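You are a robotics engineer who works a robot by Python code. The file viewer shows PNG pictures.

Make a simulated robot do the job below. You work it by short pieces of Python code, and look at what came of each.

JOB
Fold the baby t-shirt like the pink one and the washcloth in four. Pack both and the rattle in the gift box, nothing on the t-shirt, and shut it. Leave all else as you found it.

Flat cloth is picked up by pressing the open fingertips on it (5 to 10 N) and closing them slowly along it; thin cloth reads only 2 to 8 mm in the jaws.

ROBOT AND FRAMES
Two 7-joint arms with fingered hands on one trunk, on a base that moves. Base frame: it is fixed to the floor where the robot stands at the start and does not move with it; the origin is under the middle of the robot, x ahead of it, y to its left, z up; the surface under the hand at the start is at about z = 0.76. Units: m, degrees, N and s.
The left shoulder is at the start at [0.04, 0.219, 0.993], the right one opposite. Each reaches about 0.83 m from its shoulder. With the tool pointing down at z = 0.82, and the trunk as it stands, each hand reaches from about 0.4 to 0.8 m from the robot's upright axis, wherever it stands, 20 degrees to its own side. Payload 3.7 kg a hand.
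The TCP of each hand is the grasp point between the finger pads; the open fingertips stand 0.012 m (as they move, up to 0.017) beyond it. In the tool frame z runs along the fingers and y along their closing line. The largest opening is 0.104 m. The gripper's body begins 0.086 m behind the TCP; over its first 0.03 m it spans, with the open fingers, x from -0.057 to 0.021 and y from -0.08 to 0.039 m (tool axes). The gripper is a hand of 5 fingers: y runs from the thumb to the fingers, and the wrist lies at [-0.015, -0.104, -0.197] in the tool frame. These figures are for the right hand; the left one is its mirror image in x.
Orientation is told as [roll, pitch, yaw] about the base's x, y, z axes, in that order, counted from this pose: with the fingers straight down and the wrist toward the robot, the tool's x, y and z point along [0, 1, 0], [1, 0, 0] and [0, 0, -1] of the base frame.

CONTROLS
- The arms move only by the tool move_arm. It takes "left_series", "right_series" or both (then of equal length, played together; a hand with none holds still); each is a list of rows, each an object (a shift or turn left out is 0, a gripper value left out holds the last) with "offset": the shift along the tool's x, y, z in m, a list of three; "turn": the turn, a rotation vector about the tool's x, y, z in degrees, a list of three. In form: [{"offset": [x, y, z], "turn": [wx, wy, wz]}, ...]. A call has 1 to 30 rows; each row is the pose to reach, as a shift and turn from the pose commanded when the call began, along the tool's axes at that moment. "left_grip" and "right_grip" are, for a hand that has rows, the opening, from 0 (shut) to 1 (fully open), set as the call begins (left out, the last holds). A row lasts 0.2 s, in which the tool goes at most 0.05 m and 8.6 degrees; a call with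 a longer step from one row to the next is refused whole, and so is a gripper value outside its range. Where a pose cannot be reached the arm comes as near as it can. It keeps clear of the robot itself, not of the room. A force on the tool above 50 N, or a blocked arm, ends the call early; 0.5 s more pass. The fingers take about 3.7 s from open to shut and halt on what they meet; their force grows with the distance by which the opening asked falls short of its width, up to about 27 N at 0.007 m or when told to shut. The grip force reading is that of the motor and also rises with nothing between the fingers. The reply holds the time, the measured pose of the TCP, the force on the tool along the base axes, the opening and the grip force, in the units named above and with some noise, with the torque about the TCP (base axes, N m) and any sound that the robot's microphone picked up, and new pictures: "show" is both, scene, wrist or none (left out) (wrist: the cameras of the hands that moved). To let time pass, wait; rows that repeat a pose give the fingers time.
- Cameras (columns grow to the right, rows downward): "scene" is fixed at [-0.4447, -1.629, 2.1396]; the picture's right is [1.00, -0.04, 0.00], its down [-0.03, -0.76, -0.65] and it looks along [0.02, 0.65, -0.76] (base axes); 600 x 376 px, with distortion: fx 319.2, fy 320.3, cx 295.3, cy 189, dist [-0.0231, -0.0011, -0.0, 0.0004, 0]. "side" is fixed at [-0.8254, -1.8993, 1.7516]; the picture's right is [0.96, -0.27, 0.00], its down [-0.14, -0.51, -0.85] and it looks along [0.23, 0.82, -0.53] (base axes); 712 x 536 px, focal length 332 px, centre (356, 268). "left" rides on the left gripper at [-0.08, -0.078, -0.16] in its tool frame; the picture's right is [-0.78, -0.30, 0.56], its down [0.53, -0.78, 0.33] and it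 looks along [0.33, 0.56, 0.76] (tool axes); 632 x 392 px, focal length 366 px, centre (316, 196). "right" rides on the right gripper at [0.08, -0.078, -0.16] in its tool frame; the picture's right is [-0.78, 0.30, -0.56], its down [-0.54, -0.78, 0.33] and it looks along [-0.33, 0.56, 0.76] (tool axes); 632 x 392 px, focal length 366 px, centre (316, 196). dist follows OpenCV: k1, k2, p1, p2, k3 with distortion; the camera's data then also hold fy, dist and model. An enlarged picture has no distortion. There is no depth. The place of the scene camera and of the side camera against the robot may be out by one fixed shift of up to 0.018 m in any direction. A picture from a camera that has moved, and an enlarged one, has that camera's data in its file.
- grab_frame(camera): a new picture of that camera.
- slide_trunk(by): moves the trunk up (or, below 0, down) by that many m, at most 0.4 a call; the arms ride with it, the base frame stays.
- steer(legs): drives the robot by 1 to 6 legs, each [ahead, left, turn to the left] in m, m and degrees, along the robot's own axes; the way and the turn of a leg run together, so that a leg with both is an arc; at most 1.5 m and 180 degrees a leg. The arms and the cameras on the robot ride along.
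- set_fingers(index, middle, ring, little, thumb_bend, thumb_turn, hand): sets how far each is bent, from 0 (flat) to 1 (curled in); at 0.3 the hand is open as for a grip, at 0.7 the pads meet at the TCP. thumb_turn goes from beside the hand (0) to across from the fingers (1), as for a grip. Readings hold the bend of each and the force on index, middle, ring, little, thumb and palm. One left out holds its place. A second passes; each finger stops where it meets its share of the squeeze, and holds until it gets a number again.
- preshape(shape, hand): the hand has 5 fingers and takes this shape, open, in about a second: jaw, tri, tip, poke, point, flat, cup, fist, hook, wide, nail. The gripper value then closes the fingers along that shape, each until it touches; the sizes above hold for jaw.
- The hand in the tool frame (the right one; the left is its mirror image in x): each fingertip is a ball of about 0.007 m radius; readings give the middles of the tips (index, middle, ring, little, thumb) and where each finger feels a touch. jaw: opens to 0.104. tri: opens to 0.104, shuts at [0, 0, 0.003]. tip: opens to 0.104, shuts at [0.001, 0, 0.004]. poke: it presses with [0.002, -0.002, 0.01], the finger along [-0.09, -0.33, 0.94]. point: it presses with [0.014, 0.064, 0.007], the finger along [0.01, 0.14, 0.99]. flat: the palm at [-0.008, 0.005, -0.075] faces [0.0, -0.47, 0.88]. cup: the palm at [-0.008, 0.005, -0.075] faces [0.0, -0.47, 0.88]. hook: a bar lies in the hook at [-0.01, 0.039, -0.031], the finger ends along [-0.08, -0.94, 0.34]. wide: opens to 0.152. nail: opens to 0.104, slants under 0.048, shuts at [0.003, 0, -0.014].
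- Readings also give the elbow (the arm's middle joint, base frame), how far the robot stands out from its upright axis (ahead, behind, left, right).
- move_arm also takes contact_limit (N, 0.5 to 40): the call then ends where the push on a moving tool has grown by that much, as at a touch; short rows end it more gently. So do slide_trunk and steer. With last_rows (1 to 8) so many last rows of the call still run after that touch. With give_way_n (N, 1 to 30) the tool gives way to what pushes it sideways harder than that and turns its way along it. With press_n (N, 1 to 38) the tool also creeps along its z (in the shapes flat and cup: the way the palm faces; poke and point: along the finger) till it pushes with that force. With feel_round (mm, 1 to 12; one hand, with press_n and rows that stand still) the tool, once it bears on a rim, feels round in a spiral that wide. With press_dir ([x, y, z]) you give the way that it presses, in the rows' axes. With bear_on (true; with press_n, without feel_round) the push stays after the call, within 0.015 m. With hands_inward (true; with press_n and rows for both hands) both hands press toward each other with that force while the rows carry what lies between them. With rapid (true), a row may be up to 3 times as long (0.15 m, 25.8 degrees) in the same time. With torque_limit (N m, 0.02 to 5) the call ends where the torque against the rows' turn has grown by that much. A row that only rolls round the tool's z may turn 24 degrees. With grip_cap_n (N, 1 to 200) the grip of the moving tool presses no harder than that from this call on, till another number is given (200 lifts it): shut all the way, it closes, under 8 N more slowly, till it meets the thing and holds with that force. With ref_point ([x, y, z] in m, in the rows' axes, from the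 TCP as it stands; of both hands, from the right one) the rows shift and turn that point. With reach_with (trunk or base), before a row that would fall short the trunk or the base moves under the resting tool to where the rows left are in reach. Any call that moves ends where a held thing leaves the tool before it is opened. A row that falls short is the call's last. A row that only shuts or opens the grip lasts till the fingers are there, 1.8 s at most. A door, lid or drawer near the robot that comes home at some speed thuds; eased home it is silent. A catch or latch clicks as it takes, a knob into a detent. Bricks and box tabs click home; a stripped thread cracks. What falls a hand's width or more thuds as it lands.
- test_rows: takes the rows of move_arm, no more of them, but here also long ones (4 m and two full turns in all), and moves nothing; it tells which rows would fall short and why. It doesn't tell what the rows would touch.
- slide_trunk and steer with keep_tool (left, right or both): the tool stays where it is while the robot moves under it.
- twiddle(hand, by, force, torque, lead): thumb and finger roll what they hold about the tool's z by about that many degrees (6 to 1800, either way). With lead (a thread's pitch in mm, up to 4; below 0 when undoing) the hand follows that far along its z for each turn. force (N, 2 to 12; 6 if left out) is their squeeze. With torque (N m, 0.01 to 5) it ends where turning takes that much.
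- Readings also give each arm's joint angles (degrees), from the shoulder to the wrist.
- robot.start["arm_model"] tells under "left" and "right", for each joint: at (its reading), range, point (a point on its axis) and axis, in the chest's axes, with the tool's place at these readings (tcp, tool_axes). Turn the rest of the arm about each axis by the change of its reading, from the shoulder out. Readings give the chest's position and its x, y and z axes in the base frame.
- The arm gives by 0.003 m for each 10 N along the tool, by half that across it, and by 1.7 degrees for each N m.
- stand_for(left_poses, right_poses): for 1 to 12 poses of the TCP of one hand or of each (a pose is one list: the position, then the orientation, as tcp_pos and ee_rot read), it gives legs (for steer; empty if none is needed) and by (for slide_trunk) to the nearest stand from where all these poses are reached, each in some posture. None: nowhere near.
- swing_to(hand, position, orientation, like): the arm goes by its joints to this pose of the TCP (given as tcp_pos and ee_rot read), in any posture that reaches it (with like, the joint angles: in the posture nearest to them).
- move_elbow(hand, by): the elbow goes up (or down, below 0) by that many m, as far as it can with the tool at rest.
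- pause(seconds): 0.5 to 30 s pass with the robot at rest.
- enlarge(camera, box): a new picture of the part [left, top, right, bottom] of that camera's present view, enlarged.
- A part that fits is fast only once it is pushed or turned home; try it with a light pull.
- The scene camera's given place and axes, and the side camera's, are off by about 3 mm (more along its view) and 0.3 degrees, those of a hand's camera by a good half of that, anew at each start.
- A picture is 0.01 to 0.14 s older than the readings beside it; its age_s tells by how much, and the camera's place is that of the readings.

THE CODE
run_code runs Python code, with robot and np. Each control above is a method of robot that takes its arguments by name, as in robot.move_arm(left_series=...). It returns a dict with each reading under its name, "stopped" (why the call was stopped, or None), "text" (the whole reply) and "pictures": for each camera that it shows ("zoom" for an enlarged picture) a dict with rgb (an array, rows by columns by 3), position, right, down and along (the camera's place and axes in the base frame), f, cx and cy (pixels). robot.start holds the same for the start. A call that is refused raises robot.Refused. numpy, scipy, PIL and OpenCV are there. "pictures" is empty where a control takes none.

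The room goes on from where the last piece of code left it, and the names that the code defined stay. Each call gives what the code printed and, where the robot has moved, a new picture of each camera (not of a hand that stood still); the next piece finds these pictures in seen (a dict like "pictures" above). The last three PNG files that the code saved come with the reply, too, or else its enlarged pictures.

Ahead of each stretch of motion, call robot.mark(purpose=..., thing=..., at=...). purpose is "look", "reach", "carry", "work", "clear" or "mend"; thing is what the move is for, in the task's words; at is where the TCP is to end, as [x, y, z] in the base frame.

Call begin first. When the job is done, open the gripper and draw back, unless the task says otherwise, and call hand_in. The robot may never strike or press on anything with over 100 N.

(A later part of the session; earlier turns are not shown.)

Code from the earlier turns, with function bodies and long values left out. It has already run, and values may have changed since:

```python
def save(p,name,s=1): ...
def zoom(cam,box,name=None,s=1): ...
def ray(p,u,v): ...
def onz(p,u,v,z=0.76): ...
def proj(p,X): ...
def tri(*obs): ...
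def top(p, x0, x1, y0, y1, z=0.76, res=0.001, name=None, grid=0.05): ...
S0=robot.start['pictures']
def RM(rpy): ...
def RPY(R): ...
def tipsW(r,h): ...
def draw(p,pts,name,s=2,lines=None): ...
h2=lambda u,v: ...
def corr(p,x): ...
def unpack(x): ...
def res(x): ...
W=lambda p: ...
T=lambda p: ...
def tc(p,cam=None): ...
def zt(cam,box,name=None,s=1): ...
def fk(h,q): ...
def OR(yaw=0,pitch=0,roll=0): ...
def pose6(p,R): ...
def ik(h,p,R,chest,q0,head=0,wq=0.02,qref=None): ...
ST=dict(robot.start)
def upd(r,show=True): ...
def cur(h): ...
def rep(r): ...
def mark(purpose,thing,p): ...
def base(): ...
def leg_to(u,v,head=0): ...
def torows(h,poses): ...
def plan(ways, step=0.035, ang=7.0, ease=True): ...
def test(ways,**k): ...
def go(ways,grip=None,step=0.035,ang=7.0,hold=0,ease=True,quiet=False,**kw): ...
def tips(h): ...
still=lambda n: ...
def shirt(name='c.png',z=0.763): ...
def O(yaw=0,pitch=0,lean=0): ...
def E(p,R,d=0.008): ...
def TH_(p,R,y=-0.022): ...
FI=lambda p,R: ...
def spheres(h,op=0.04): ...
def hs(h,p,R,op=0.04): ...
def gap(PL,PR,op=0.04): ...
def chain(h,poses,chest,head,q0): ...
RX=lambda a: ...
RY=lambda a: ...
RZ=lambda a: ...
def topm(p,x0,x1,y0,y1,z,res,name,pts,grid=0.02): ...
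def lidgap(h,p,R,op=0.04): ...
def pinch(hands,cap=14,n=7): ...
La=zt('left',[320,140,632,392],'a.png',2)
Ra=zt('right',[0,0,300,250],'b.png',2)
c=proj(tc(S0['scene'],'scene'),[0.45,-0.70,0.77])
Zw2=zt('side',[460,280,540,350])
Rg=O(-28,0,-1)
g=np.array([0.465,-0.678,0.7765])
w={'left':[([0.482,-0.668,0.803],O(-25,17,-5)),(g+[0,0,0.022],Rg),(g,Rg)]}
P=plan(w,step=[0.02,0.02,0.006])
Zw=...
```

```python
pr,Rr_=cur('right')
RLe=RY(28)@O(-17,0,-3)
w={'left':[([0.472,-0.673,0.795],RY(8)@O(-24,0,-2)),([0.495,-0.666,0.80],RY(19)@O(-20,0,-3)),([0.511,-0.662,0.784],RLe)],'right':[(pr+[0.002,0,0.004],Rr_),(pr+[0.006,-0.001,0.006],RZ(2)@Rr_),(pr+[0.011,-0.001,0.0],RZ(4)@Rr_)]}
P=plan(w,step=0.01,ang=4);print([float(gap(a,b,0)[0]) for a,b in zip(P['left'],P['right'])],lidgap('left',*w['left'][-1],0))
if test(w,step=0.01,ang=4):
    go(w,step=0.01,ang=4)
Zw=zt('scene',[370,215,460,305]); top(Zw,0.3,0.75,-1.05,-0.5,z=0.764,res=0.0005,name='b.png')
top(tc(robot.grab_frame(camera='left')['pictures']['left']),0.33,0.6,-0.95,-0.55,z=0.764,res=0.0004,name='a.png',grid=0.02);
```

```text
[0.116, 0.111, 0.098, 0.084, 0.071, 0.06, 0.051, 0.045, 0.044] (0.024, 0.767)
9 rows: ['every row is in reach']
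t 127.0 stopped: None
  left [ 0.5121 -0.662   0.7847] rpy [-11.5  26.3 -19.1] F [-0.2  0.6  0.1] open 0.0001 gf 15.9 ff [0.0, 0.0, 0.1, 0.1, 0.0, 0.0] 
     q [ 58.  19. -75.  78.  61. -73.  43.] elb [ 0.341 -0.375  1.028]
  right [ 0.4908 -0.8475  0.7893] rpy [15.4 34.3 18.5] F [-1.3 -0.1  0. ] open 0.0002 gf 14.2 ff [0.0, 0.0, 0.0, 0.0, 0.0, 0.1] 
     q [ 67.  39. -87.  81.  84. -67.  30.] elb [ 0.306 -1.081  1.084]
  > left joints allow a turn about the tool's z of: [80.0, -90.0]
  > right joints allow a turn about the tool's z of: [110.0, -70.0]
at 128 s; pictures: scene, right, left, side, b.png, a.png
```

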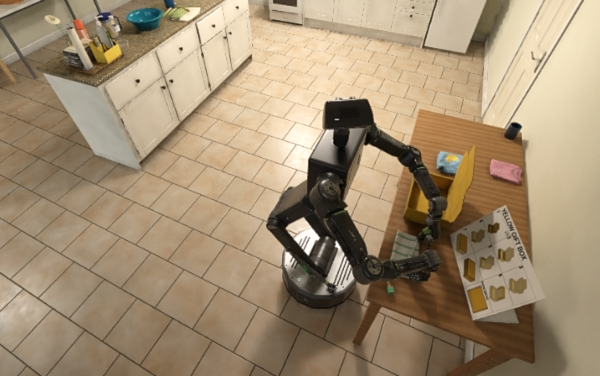

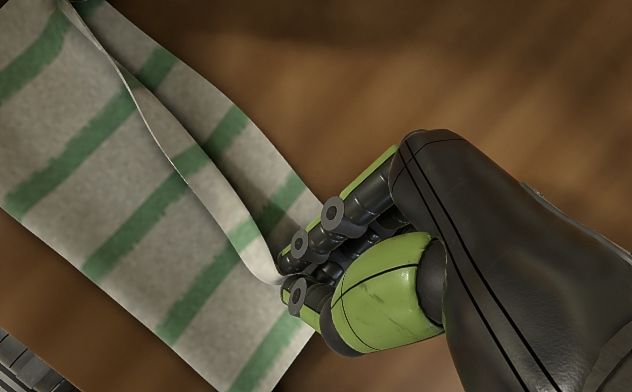

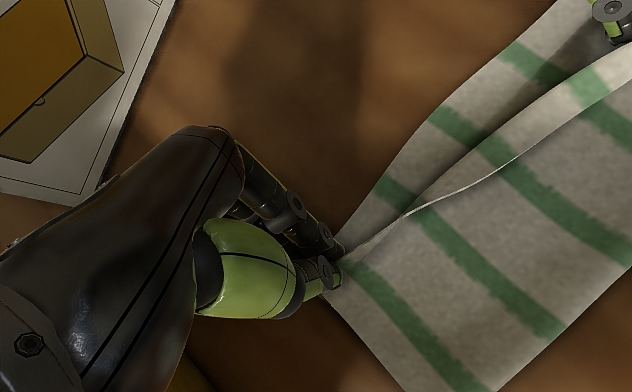

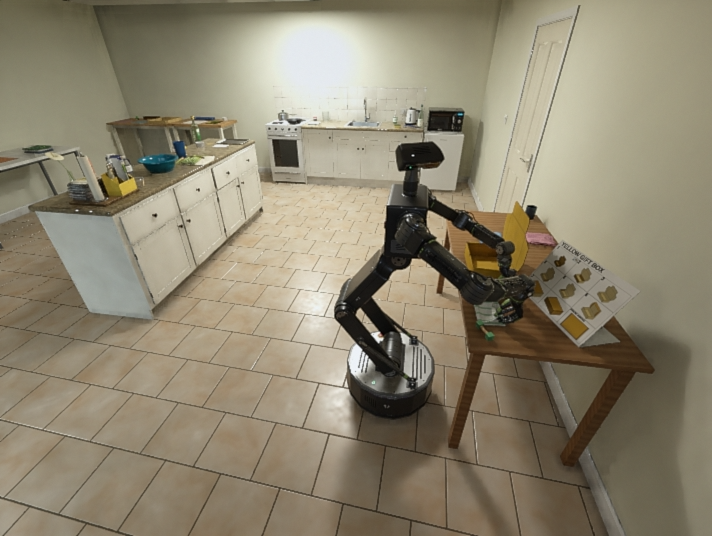

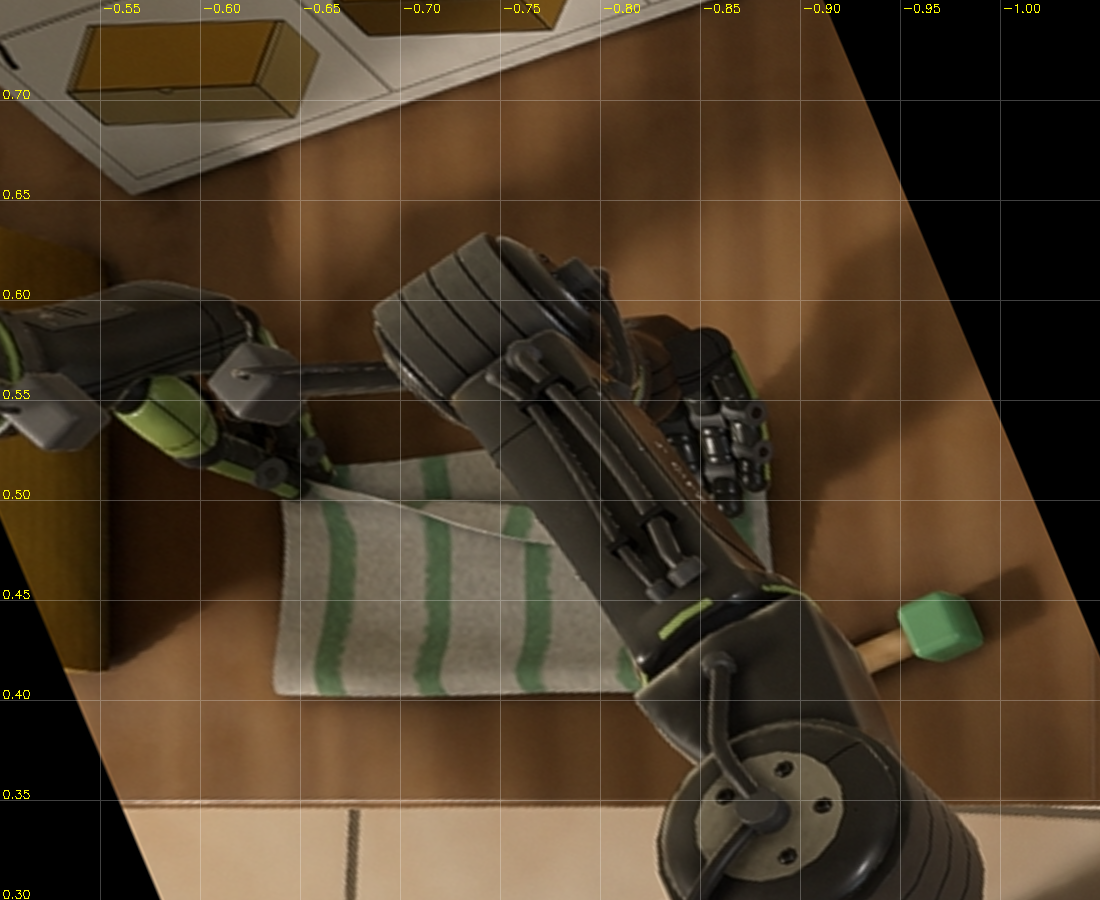

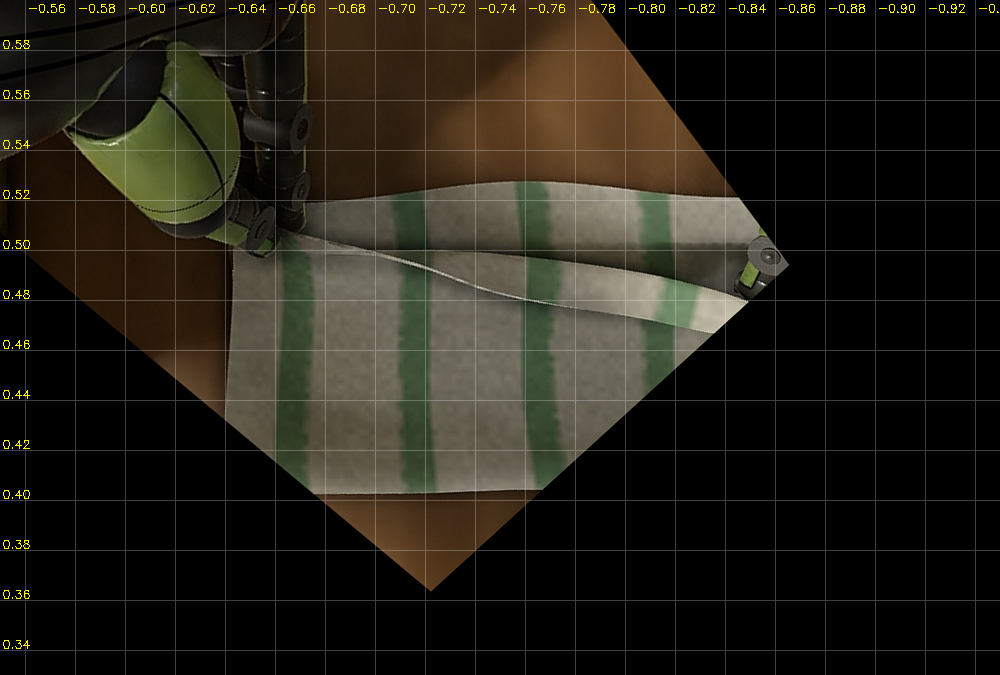

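```python
pl,Rl=cur('left');pr,Rr_=cur('right')
mark('clear','washcloth',pl+[0.01,0,0.03])
go({'left':[(pl+[0.002,0,0.005],Rl)],'right':[(pr+[0.002,0,0.004],Rr_)]},grip=0.3,step=0.002,hold=0)
```

```text
t 129.8 stopped: None
  left [ 0.5141 -0.6608  0.7902] rpy [-11.5  26.3 -19.1] F [-0.   0.3 -0.5] open 0.0314 gf 0.1 ff [0.0, 0.0, 0.0, 0.0, 0.1, 0.1] 
     q [ 60.  19. -76.  78.  62. -72.  44.] elb [ 0.348 -0.372  1.036]
  right [ 0.4938 -0.8466  0.7933] rpy [15.3 34.3 18.5] F [-0.3  0.1 -0.3] open 0.0301 gf 0.1 ff [0.0, 0.1, 0.0, 0.0, 0.1, 0.0] 
     q [ 67.  39. -87.  81.  84. -68.  30.] elb [ 0.309 -1.082  1.085]
  > left joints allow a turn about the tool's z of: [80.0, -90.0]
  > right joints allow a turn about the tool's z of: [110.0, -70.0]
at 130 s; pictures: scene, right, left, side
```

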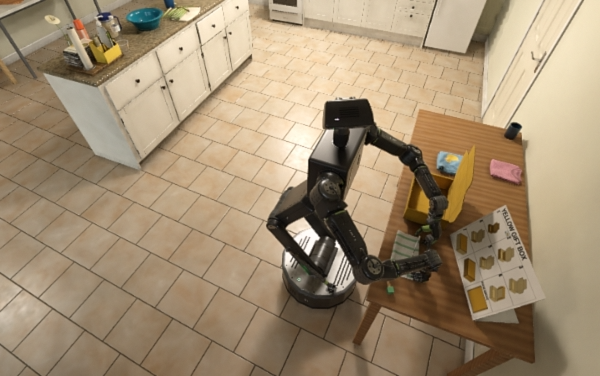

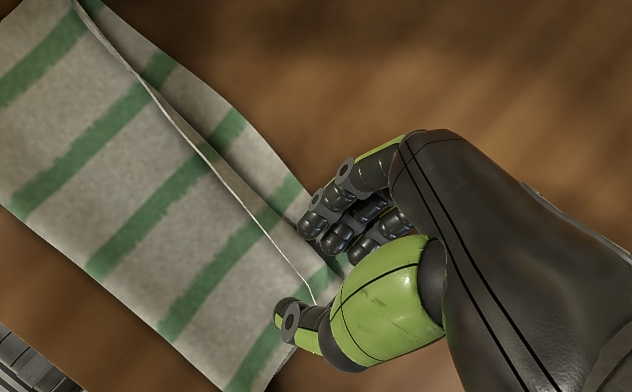

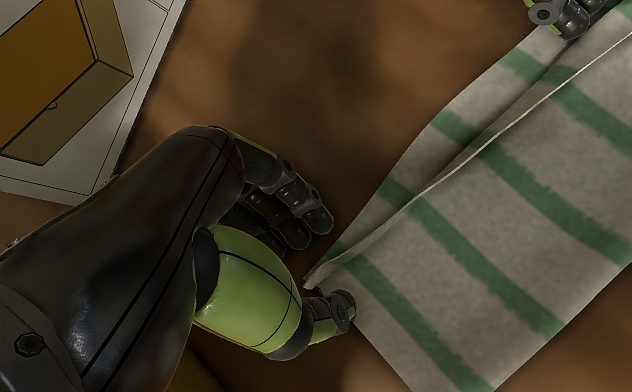

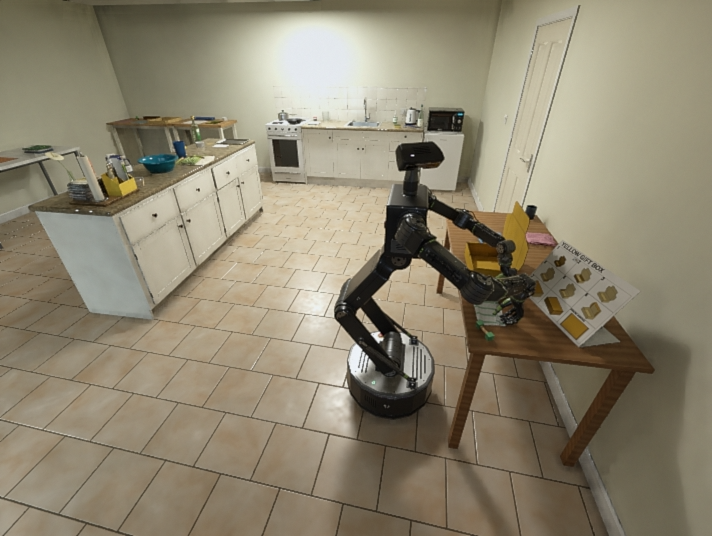

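```python
RsL=O(-26,-8,-3);RsR=O(26,-8,3)
w={'left':[TH_([0.482,-0.668,0.783],O(-24,2,-4)),TH_([0.488,-0.678,0.776],RsL),TH_([0.532,-0.692,0.775],RsL),([0.545,-0.69,0.815],O(-40,-6,-3))],
   'right':[TH_([0.466,-0.845,0.785],O(24,4,5)),TH_([0.473,-0.838,0.776],RsR),TH_([0.532,-0.828,0.775],RsR),([0.55,-0.86,0.82],O(26,-4,3))]}
st=[0.015,0.008,0.009,0.02]
P=plan(w,step=st);print([float(gap(a,b,0.03)[0]) for a,b in zip(P['left'],P['right'])])
if test(w,step=st):
    mark('work','washcloth',w['left'][2][0])
    go(w,step=st)
Zw=zt('scene',[370,215,460,305],'b.png',2)
Zw2=zt('side',[460,280,540,350],'c.png',2)
```

```text
[0.044, 0.043, 0.043, 0.043, 0.043, 0.047, 0.051, 0.045, 0.04, 0.035, 0.031, 0.028, 0.026, 0.031, 0.055, 0.081, 0.092]
17 rows: ['every row is in reach']
t 133.8 stopped: None
  left [ 0.5459 -0.6907  0.8143] rpy [ -3.1  -5.9 -39.7] F [-0.5 -0.1  0.6] open 0.0317 gf 0.0 ff [0.0, 0.0, 0.0, 0.1, 0.0, 0.1] 
     q [ 62.  28. -86.  93.  41. -44.  40.] elb [ 0.337 -0.331  1.046]
  right [ 0.5486 -0.8598  0.8211] rpy [ 2.9 -3.9 25.8] F [ 0.4 -0.3 -0.3] open 0.0304 gf 0.1 ff [0.1, 0.0, 0.0, 0.0, 0.0, 0.0] 
     q [ 66.  53. -91. 101.  48. -37.  40.] elb [ 0.26  -1.137  1.095]
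  > left joints allow a turn about the tool's z of: [20.0, -160.0]
  > right joints allow a turn about the tool's z of: [160.0, -10.0]
at 134 s; pictures: scene, right, left, side, b.png, c.png
```

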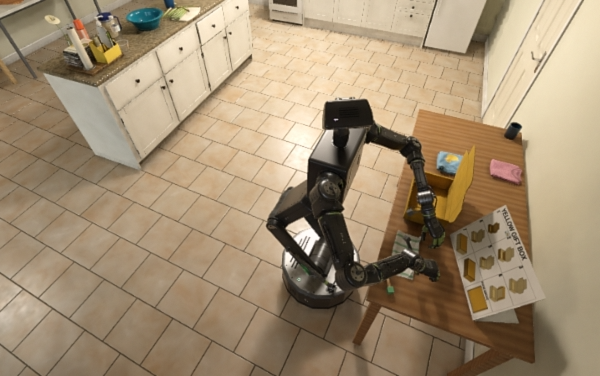

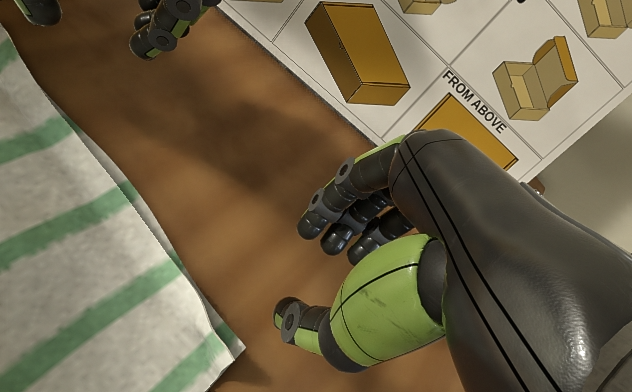

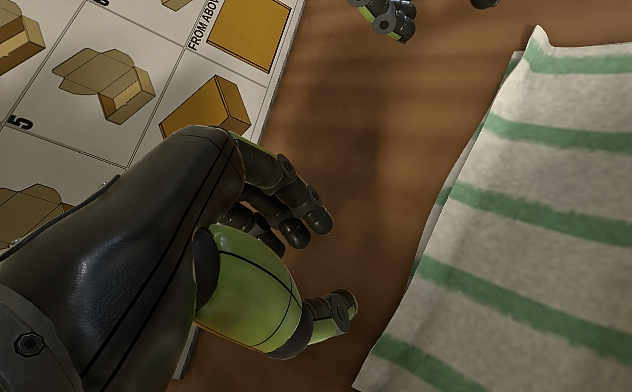

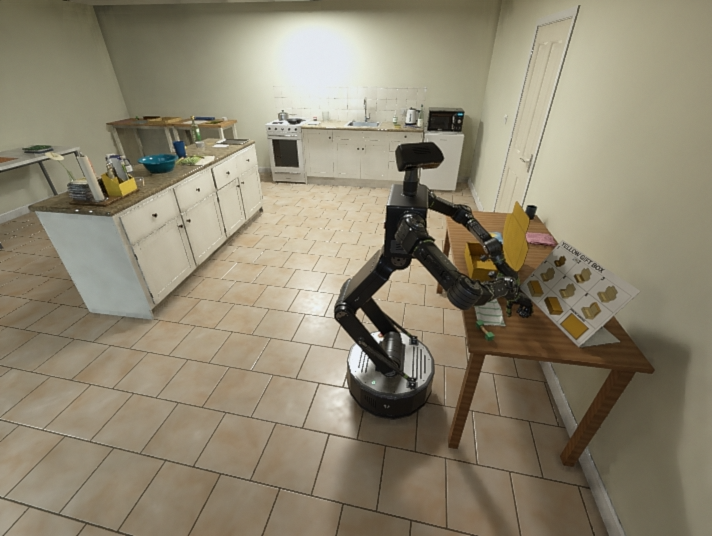

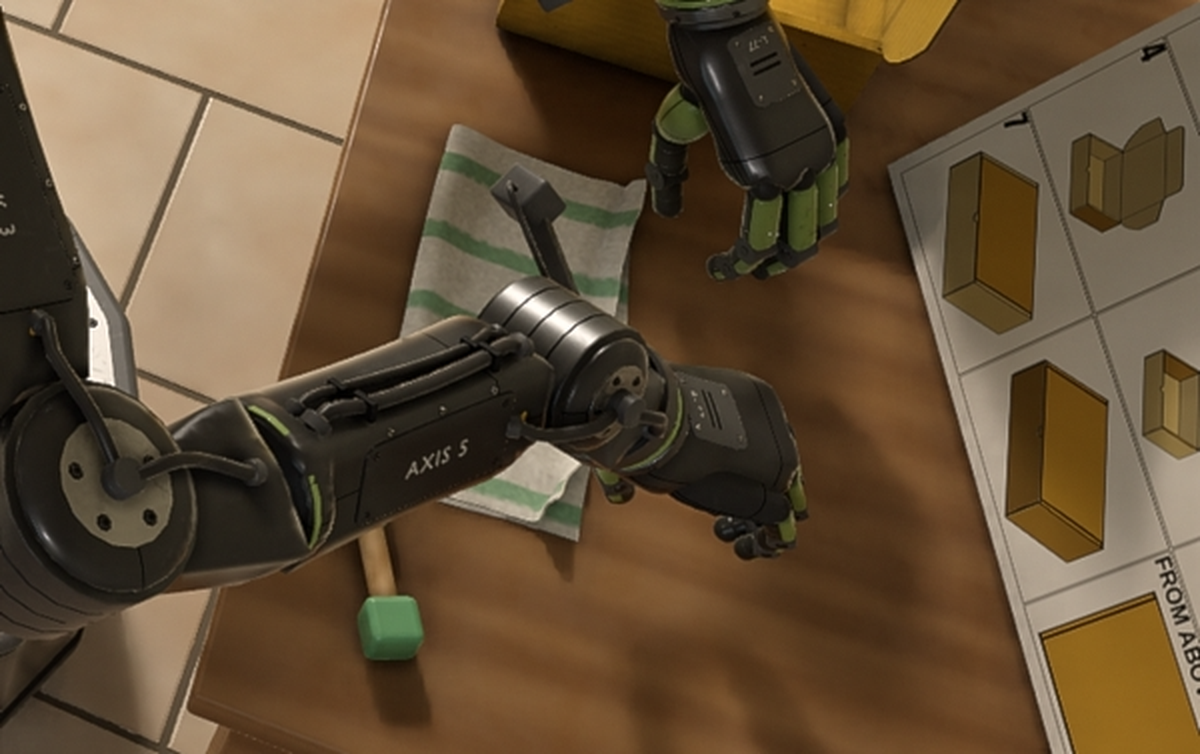

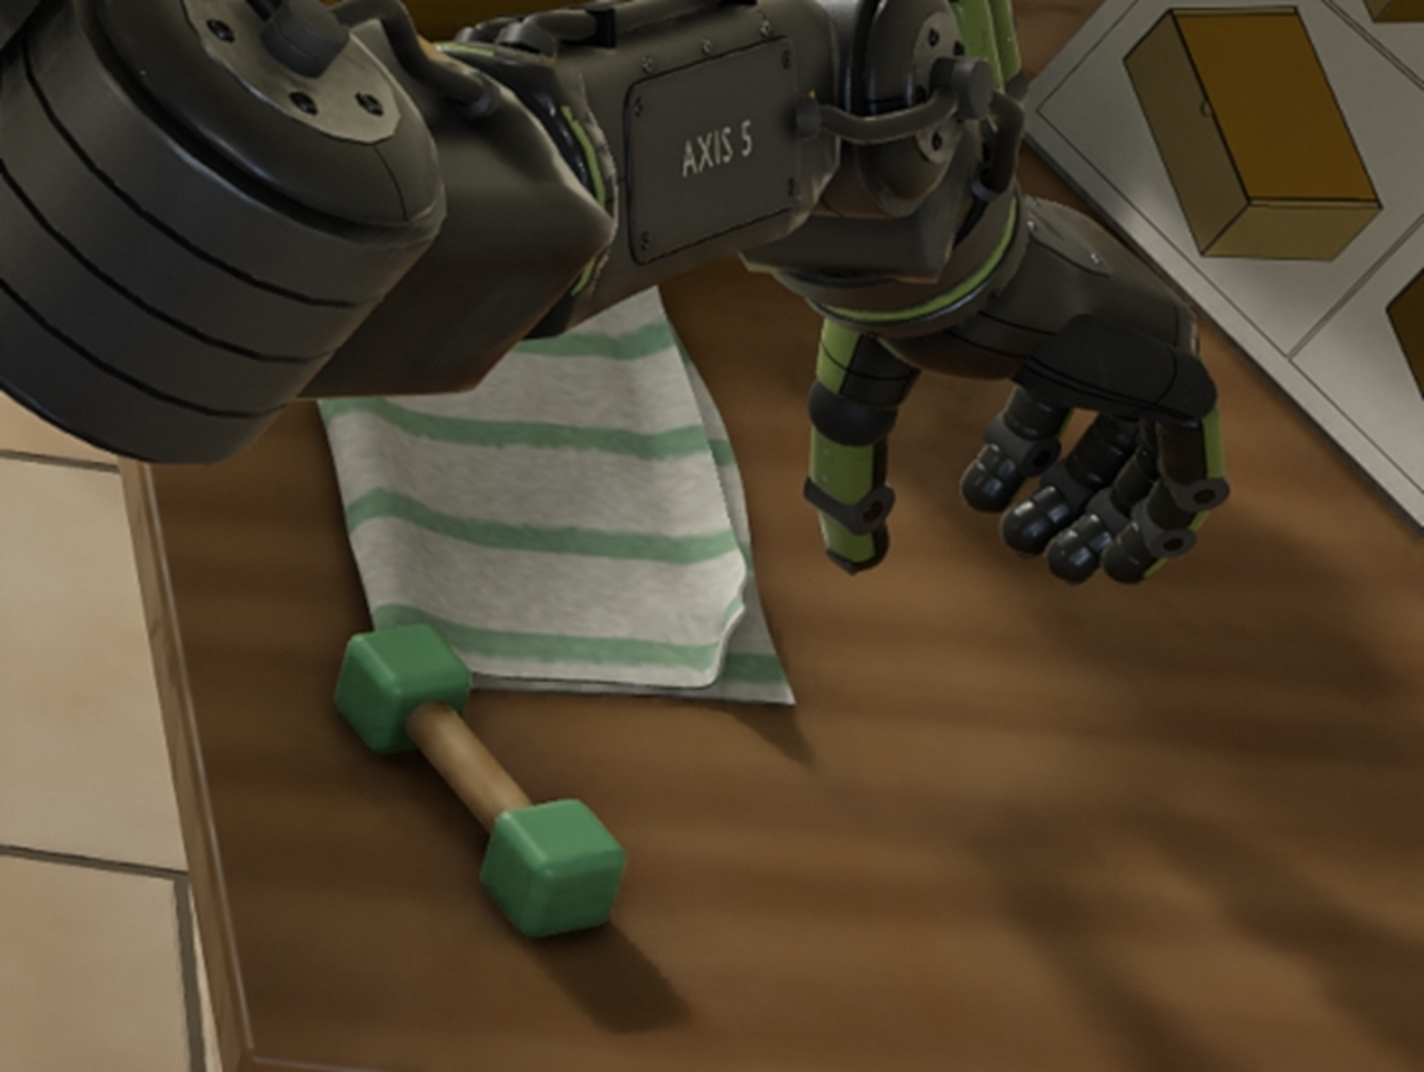

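```python
RL0=O(-90,-2.3,0);gL=np.array([0.456,-0.665,0.778])
RsR=O(15,-8,3)
w={'left':[([0.51,-0.68,0.83],O(-55,-5,-2)),([0.49,-0.672,0.828],O(-68,-4,-1)),([0.47,-0.668,0.822],O(-82,-3,0)),([0.462,-0.666,0.815],RL0),(gL+[0,0,0.025],RL0)],
   'right':[TH_([0.48,-0.868,0.80],RsR),TH_([0.484,-0.869,0.776],RsR),TH_([0.535,-0.871,0.7745],RsR),([0.555,-0.92,0.83],O(20,-4,2)),([0.44,-1.07,0.86],O(23,0,0))]}
st=[0.02,0.008,0.009,0.025,0.035]
P=plan(w,step=st);print([float(gap(a,b,0.04)[0]) for a,b in zip(P['left'],P['right'])])
if test(w,step=st):
    mark('reach','washcloth',gL)
    go(w,step=st,grip={'left':0.42})
Zw=zt('scene',[370,215,460,305]); top(Zw,0.3,0.75,-1.05,-0.5,z=0.764,res=0.0005,name='b.png')
topm(tc(robot.grab_frame(camera='left')['pictures']['left']),0.33,0.6,-0.95,-0.55,0.764,0.0004,'a.png',tips('left'))
```

```text
[0.09, 0.097, 0.104, 0.109, 0.112, 0.115, 0.118, 0.117, 0.109, 0.104, 0.101, 0.101, 0.119, 0.152, 0.183, 0.205, 0.224, 0.246, 0.271, 0.301, 0.316]
21 rows: ['every row is in reach']
t 138.5 stopped: None
  left [ 0.4549 -0.6656  0.8028] rpy [ -0.2  -2.7 -89.5] F [ 0.2 -0.5  0. ] open 0.0423 gf 0.1 ff [0.1, 0.1, 0.1, 0.0, 0.1, 0.0] 
     q [ 68.  33. -94.  95.  93. -41. -37.] elb [ 0.335 -0.302  1.075]
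  right [ 0.4382 -1.0712  0.858 ] rpy [-0.1 -0.3 23.1] F [-0.5 -0.7 -0.2] open 0.0304 gf 0.1 ff [0.0, 0.1, 0.0, 0.1, 0.1, 0.1] 
     q [ 69.  89. -94. 111.  80. -30.  -0.] elb [ 0.092 -1.213  1.171]
  > left joints allow a turn about the tool's z of: [150.0, -130.0]
  > right joints allow a turn about the tool's z of: [0.0, 0.0]
at 139 s; pictures: scene, right, left, side, b.png, a.png
```

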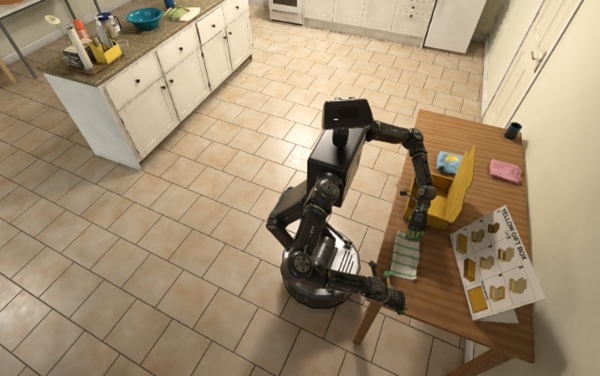

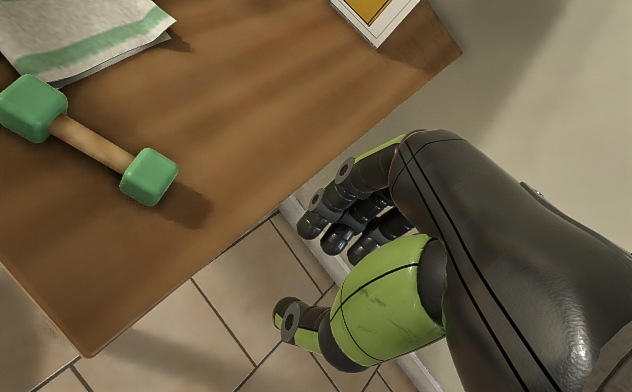

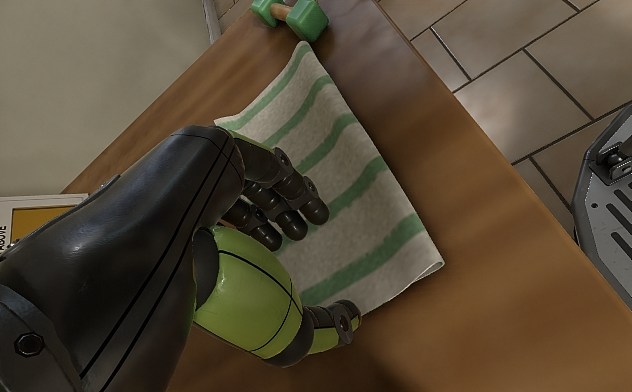

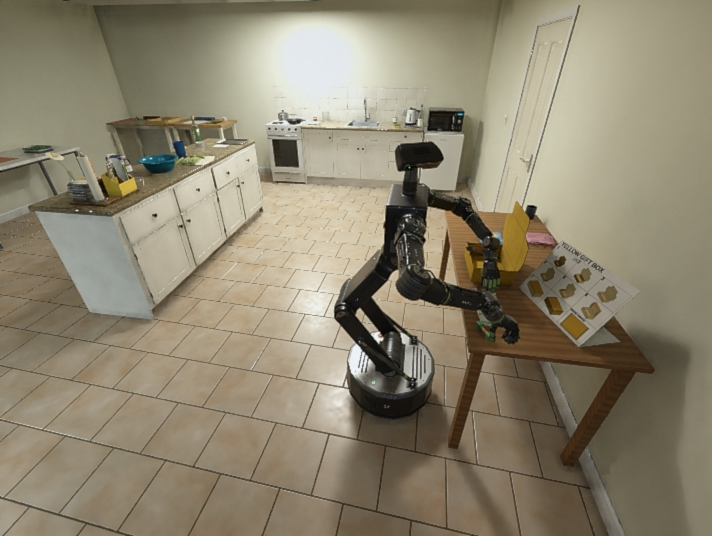

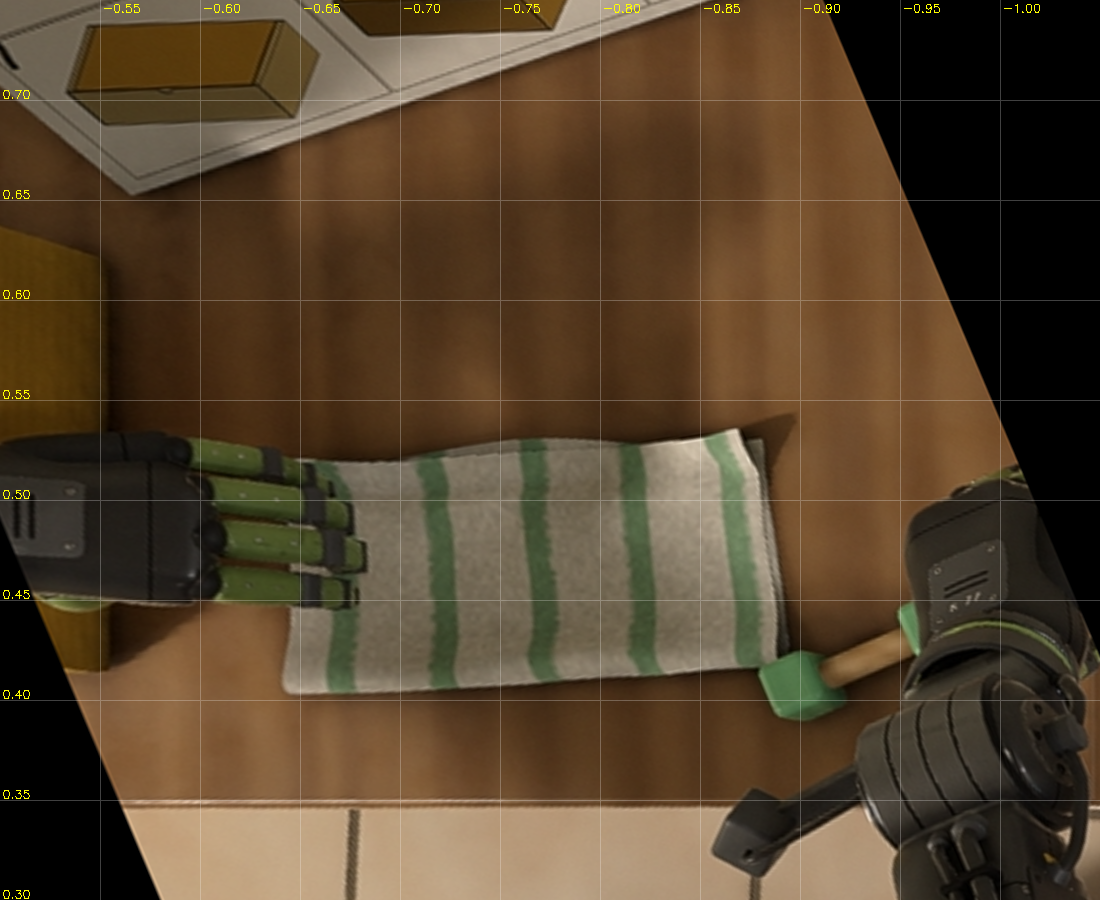

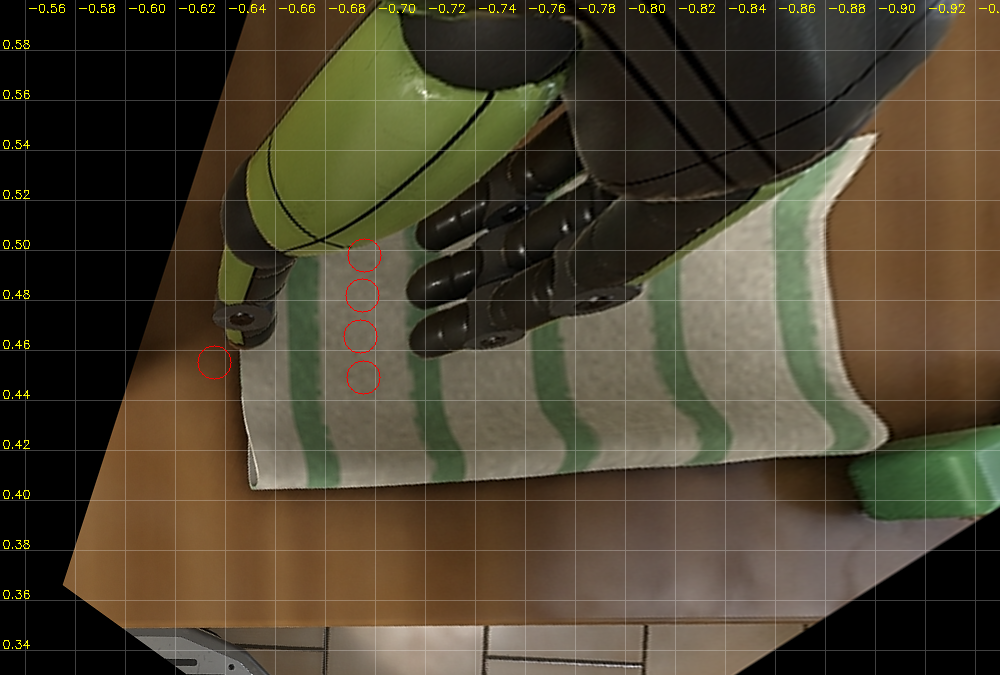

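```python
RL0=O(-87,-2.0,0);gL=np.array([0.460,-0.6675,0.777])
a_,r_=hs('left',gL,RL0,0.043);m=a_[:,2]-r_<0.85;print('wall gap',(-0.553-(a_[m,1]+r_[m])).min())
go({'left':[(gL,RL0)]},step=0.009,quiet=True)
pinch(['left'],cap=16)
a=zoom('left',[200,60,560,392],'a.png',2)
Zw=zt('scene',[370,215,460,305]); top(Zw,0.3,0.75,-1.05,-0.5,z=0.764,res=0.0005,name='b.png');
```

```text
wall gap 0.06408524638632052
left press [ 0.4608 -0.6686  0.7726] [-0.7, 1.2, 7.0] [0.0, 0.1, 0.0, 0.0, 7.4, 0.0]
t 143.7 stopped: None
  left [ 0.4613 -0.6678  0.773 ] rpy [  0.5  -1.5 -87.2] F [-0.3  0.5  5.9] open 0.0 gf 16.0 ff [0.1, 0.1, 0.0, 0.0, 1.0, 0.0] 
     q [ 66.  31. -97.  91.  90. -37. -36.] elb [ 0.335 -0.312  1.067]
  right [ 0.4382 -1.0712  0.8583] rpy [-0.1 -0.2 23.1] F [-0.4  0.1  0.2] open 0.0304 gf 0.1 ff [0.0, 0.0, 0.1, 0.0, 0.1, 0.0] 
     q [ 69.  89. -94. 111.  80. -30.  -0.] elb [ 0.089 -1.21   1.172]
  > left_mean force: [0.58, 0.7, 7.35]
  > left_touch: [-, -, -, -, [-0.0028, -0.0154, 0.0132]]
  > right_mean force: [0.26, 0.32, -0.4]
  > left joints allow a turn about the tool's z of: [150.0, -10.0]
[[ 0.4538 -0.6709  0.7693]
 [ 0.4727 -0.6691  0.7686]
 [ 0.4882 -0.6664  0.7733]
 [ 0.5037 -0.6657  0.7851]
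 [ 0.4605 -0.6568  0.7686]]
at 144 s; pictures: scene, left, side, a.png, b.png
```

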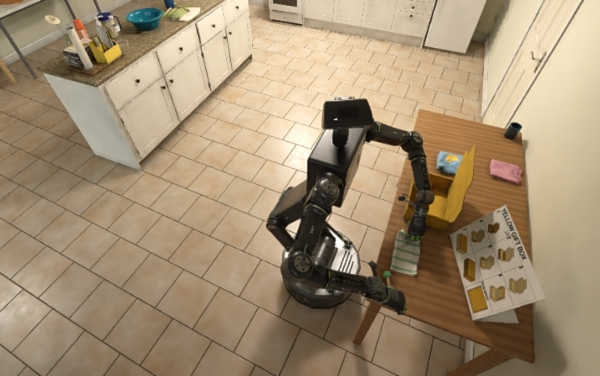

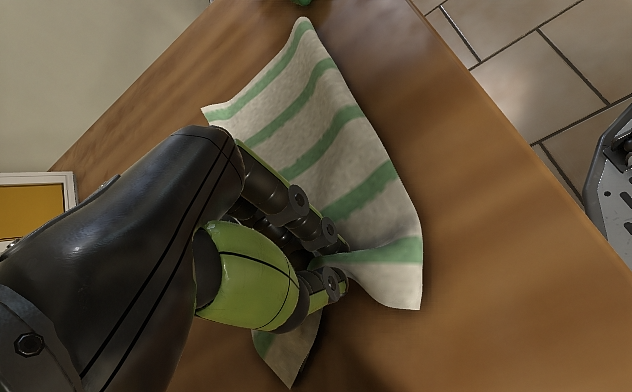

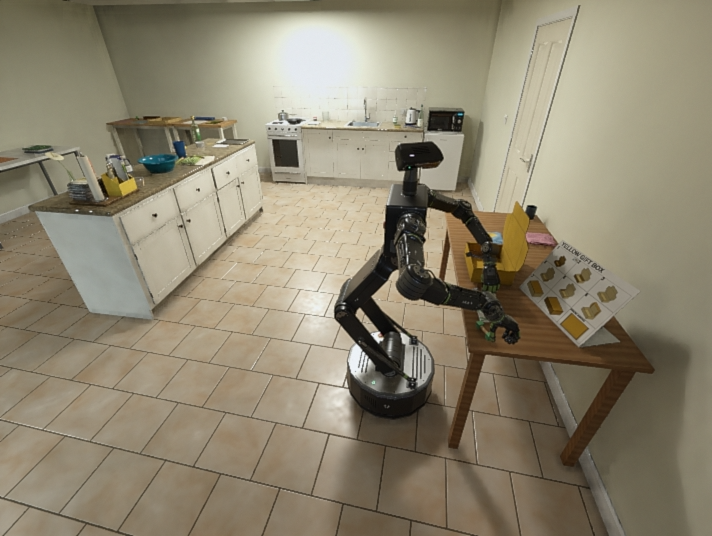

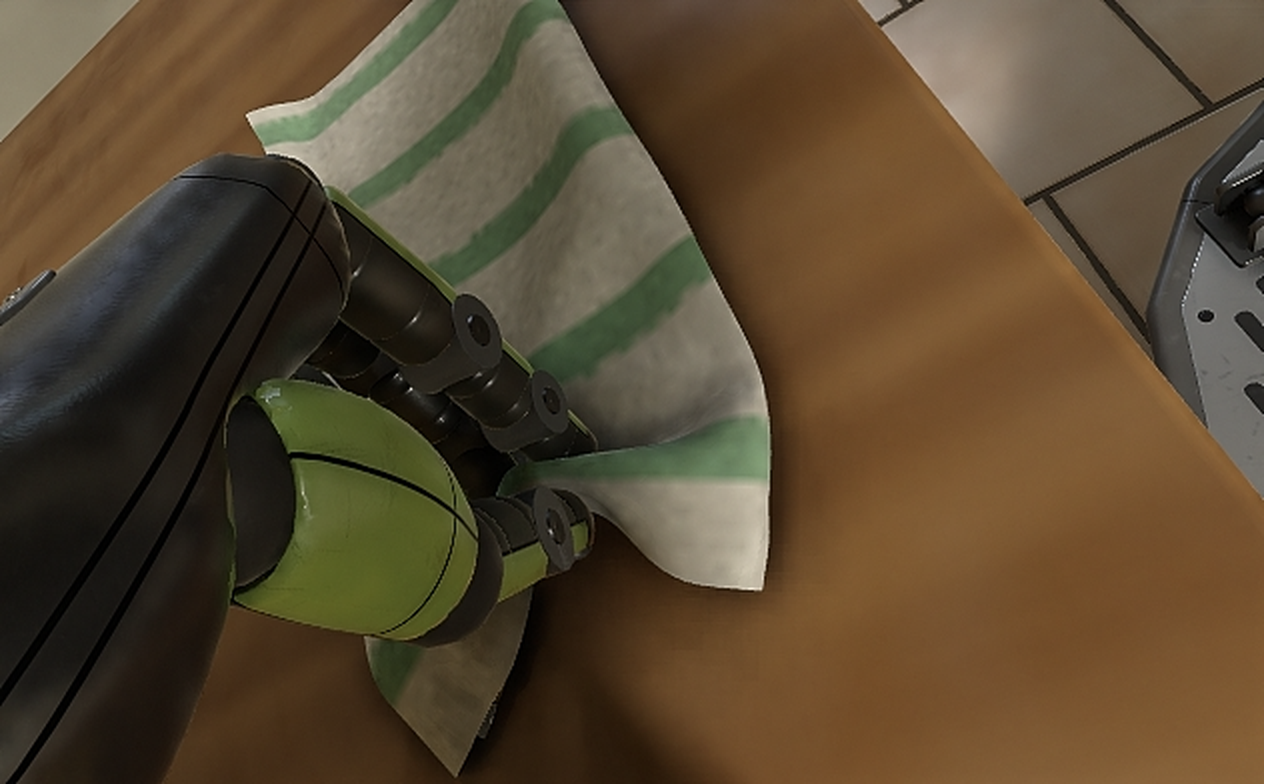

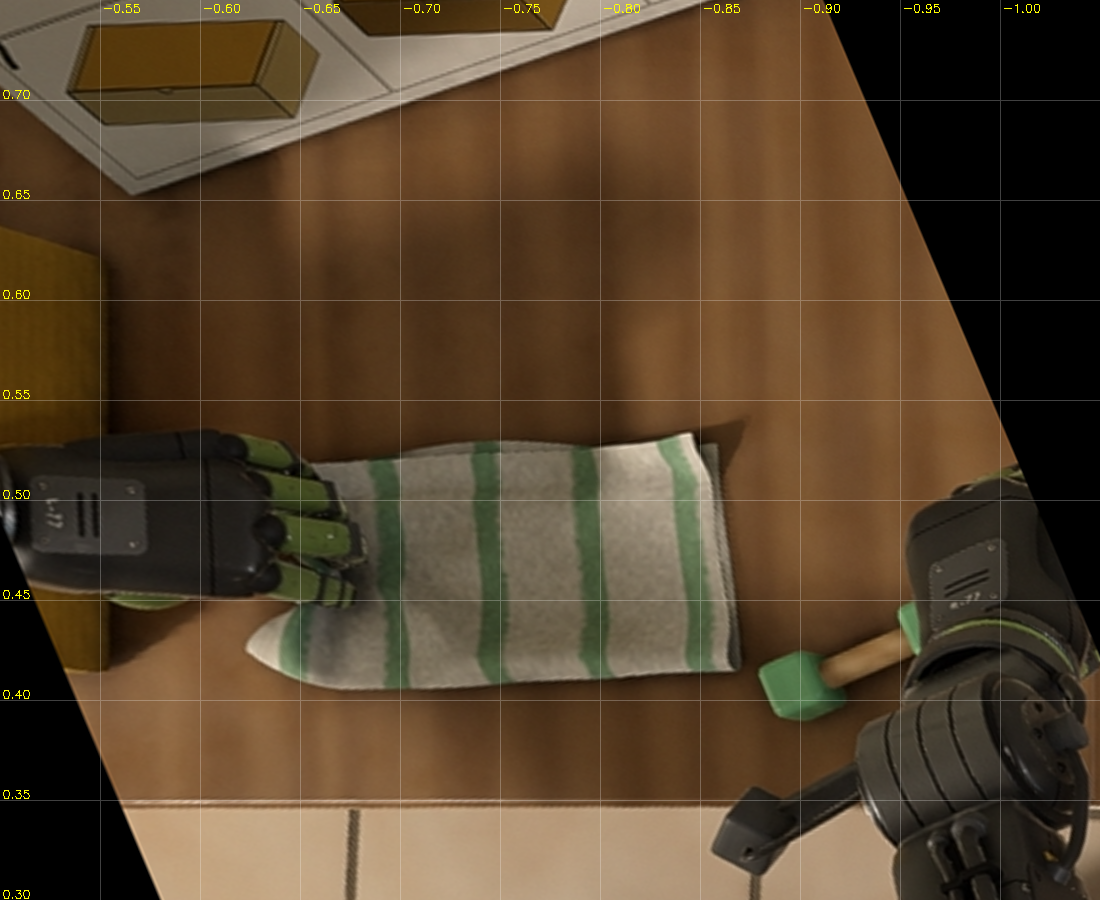

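```python
w={'left':[E([0.461,-0.672,0.79],O(-87,4)),E([0.463,-0.70,0.82],O(-87,12)),E([0.466,-0.745,0.832],O(-87,20)),E([0.468,-0.79,0.818],O(-87,28)),E([0.470,-0.820,0.788],O(-87,35))]}
print(gap(w['left'][-1],cur('right')))
if test(w,step=0.016,ang=5):
    mark('work','washcloth',w['left'][-1][0])
    go(w,step=0.016,ang=5)
    Zw=zt('scene',[370,215,460,305]); top(Zw,0.3,0.75,-1.05,-0.5,z=0.764,res=0.0005,name='b.png');
    Zw2=zt('side',[460,280,540,350],'c.png',2)
    top(tc(robot.grab_frame(camera='left')['pictures']['left']),0.33,0.6,-0.95,-0.55,z=0.768,res=0.0004,name='a.png',grid=0.02);
```

```text
(np.float64(0.133), 16, 4)
14 rows: ['every row is in reach']
t 147.8 stopped: None
  left [ 0.4696 -0.8222  0.7947] rpy [ -0.4  34.4 -87.4] F [-0.5 -0.3 -0.2] open 0.0 gf 16.0 ff [0.0, 0.0, 0.0, 0.0, 0.1, 0.0] 
     q [ 71. -22. -96.  40.  78. -75. -23.] elb [ 0.348 -0.594  1.086]
  right [ 0.4384 -1.0714  0.8582] rpy [-0.1 -0.2 23.1] F [-0.5  1.5  0.1] open 0.0304 gf 0.1 ff [0.0, 0.1, 0.0, 0.1, 0.0, 0.0] 
     q [ 69.  89. -94. 111.  80. -30.   0.] elb [ 0.089 -1.21   1.172]
  > left joints allow a turn about the tool's z of: [0.0, -50.0]
at 148 s; pictures: scene, left, side, b.png, c.png, a.png
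```

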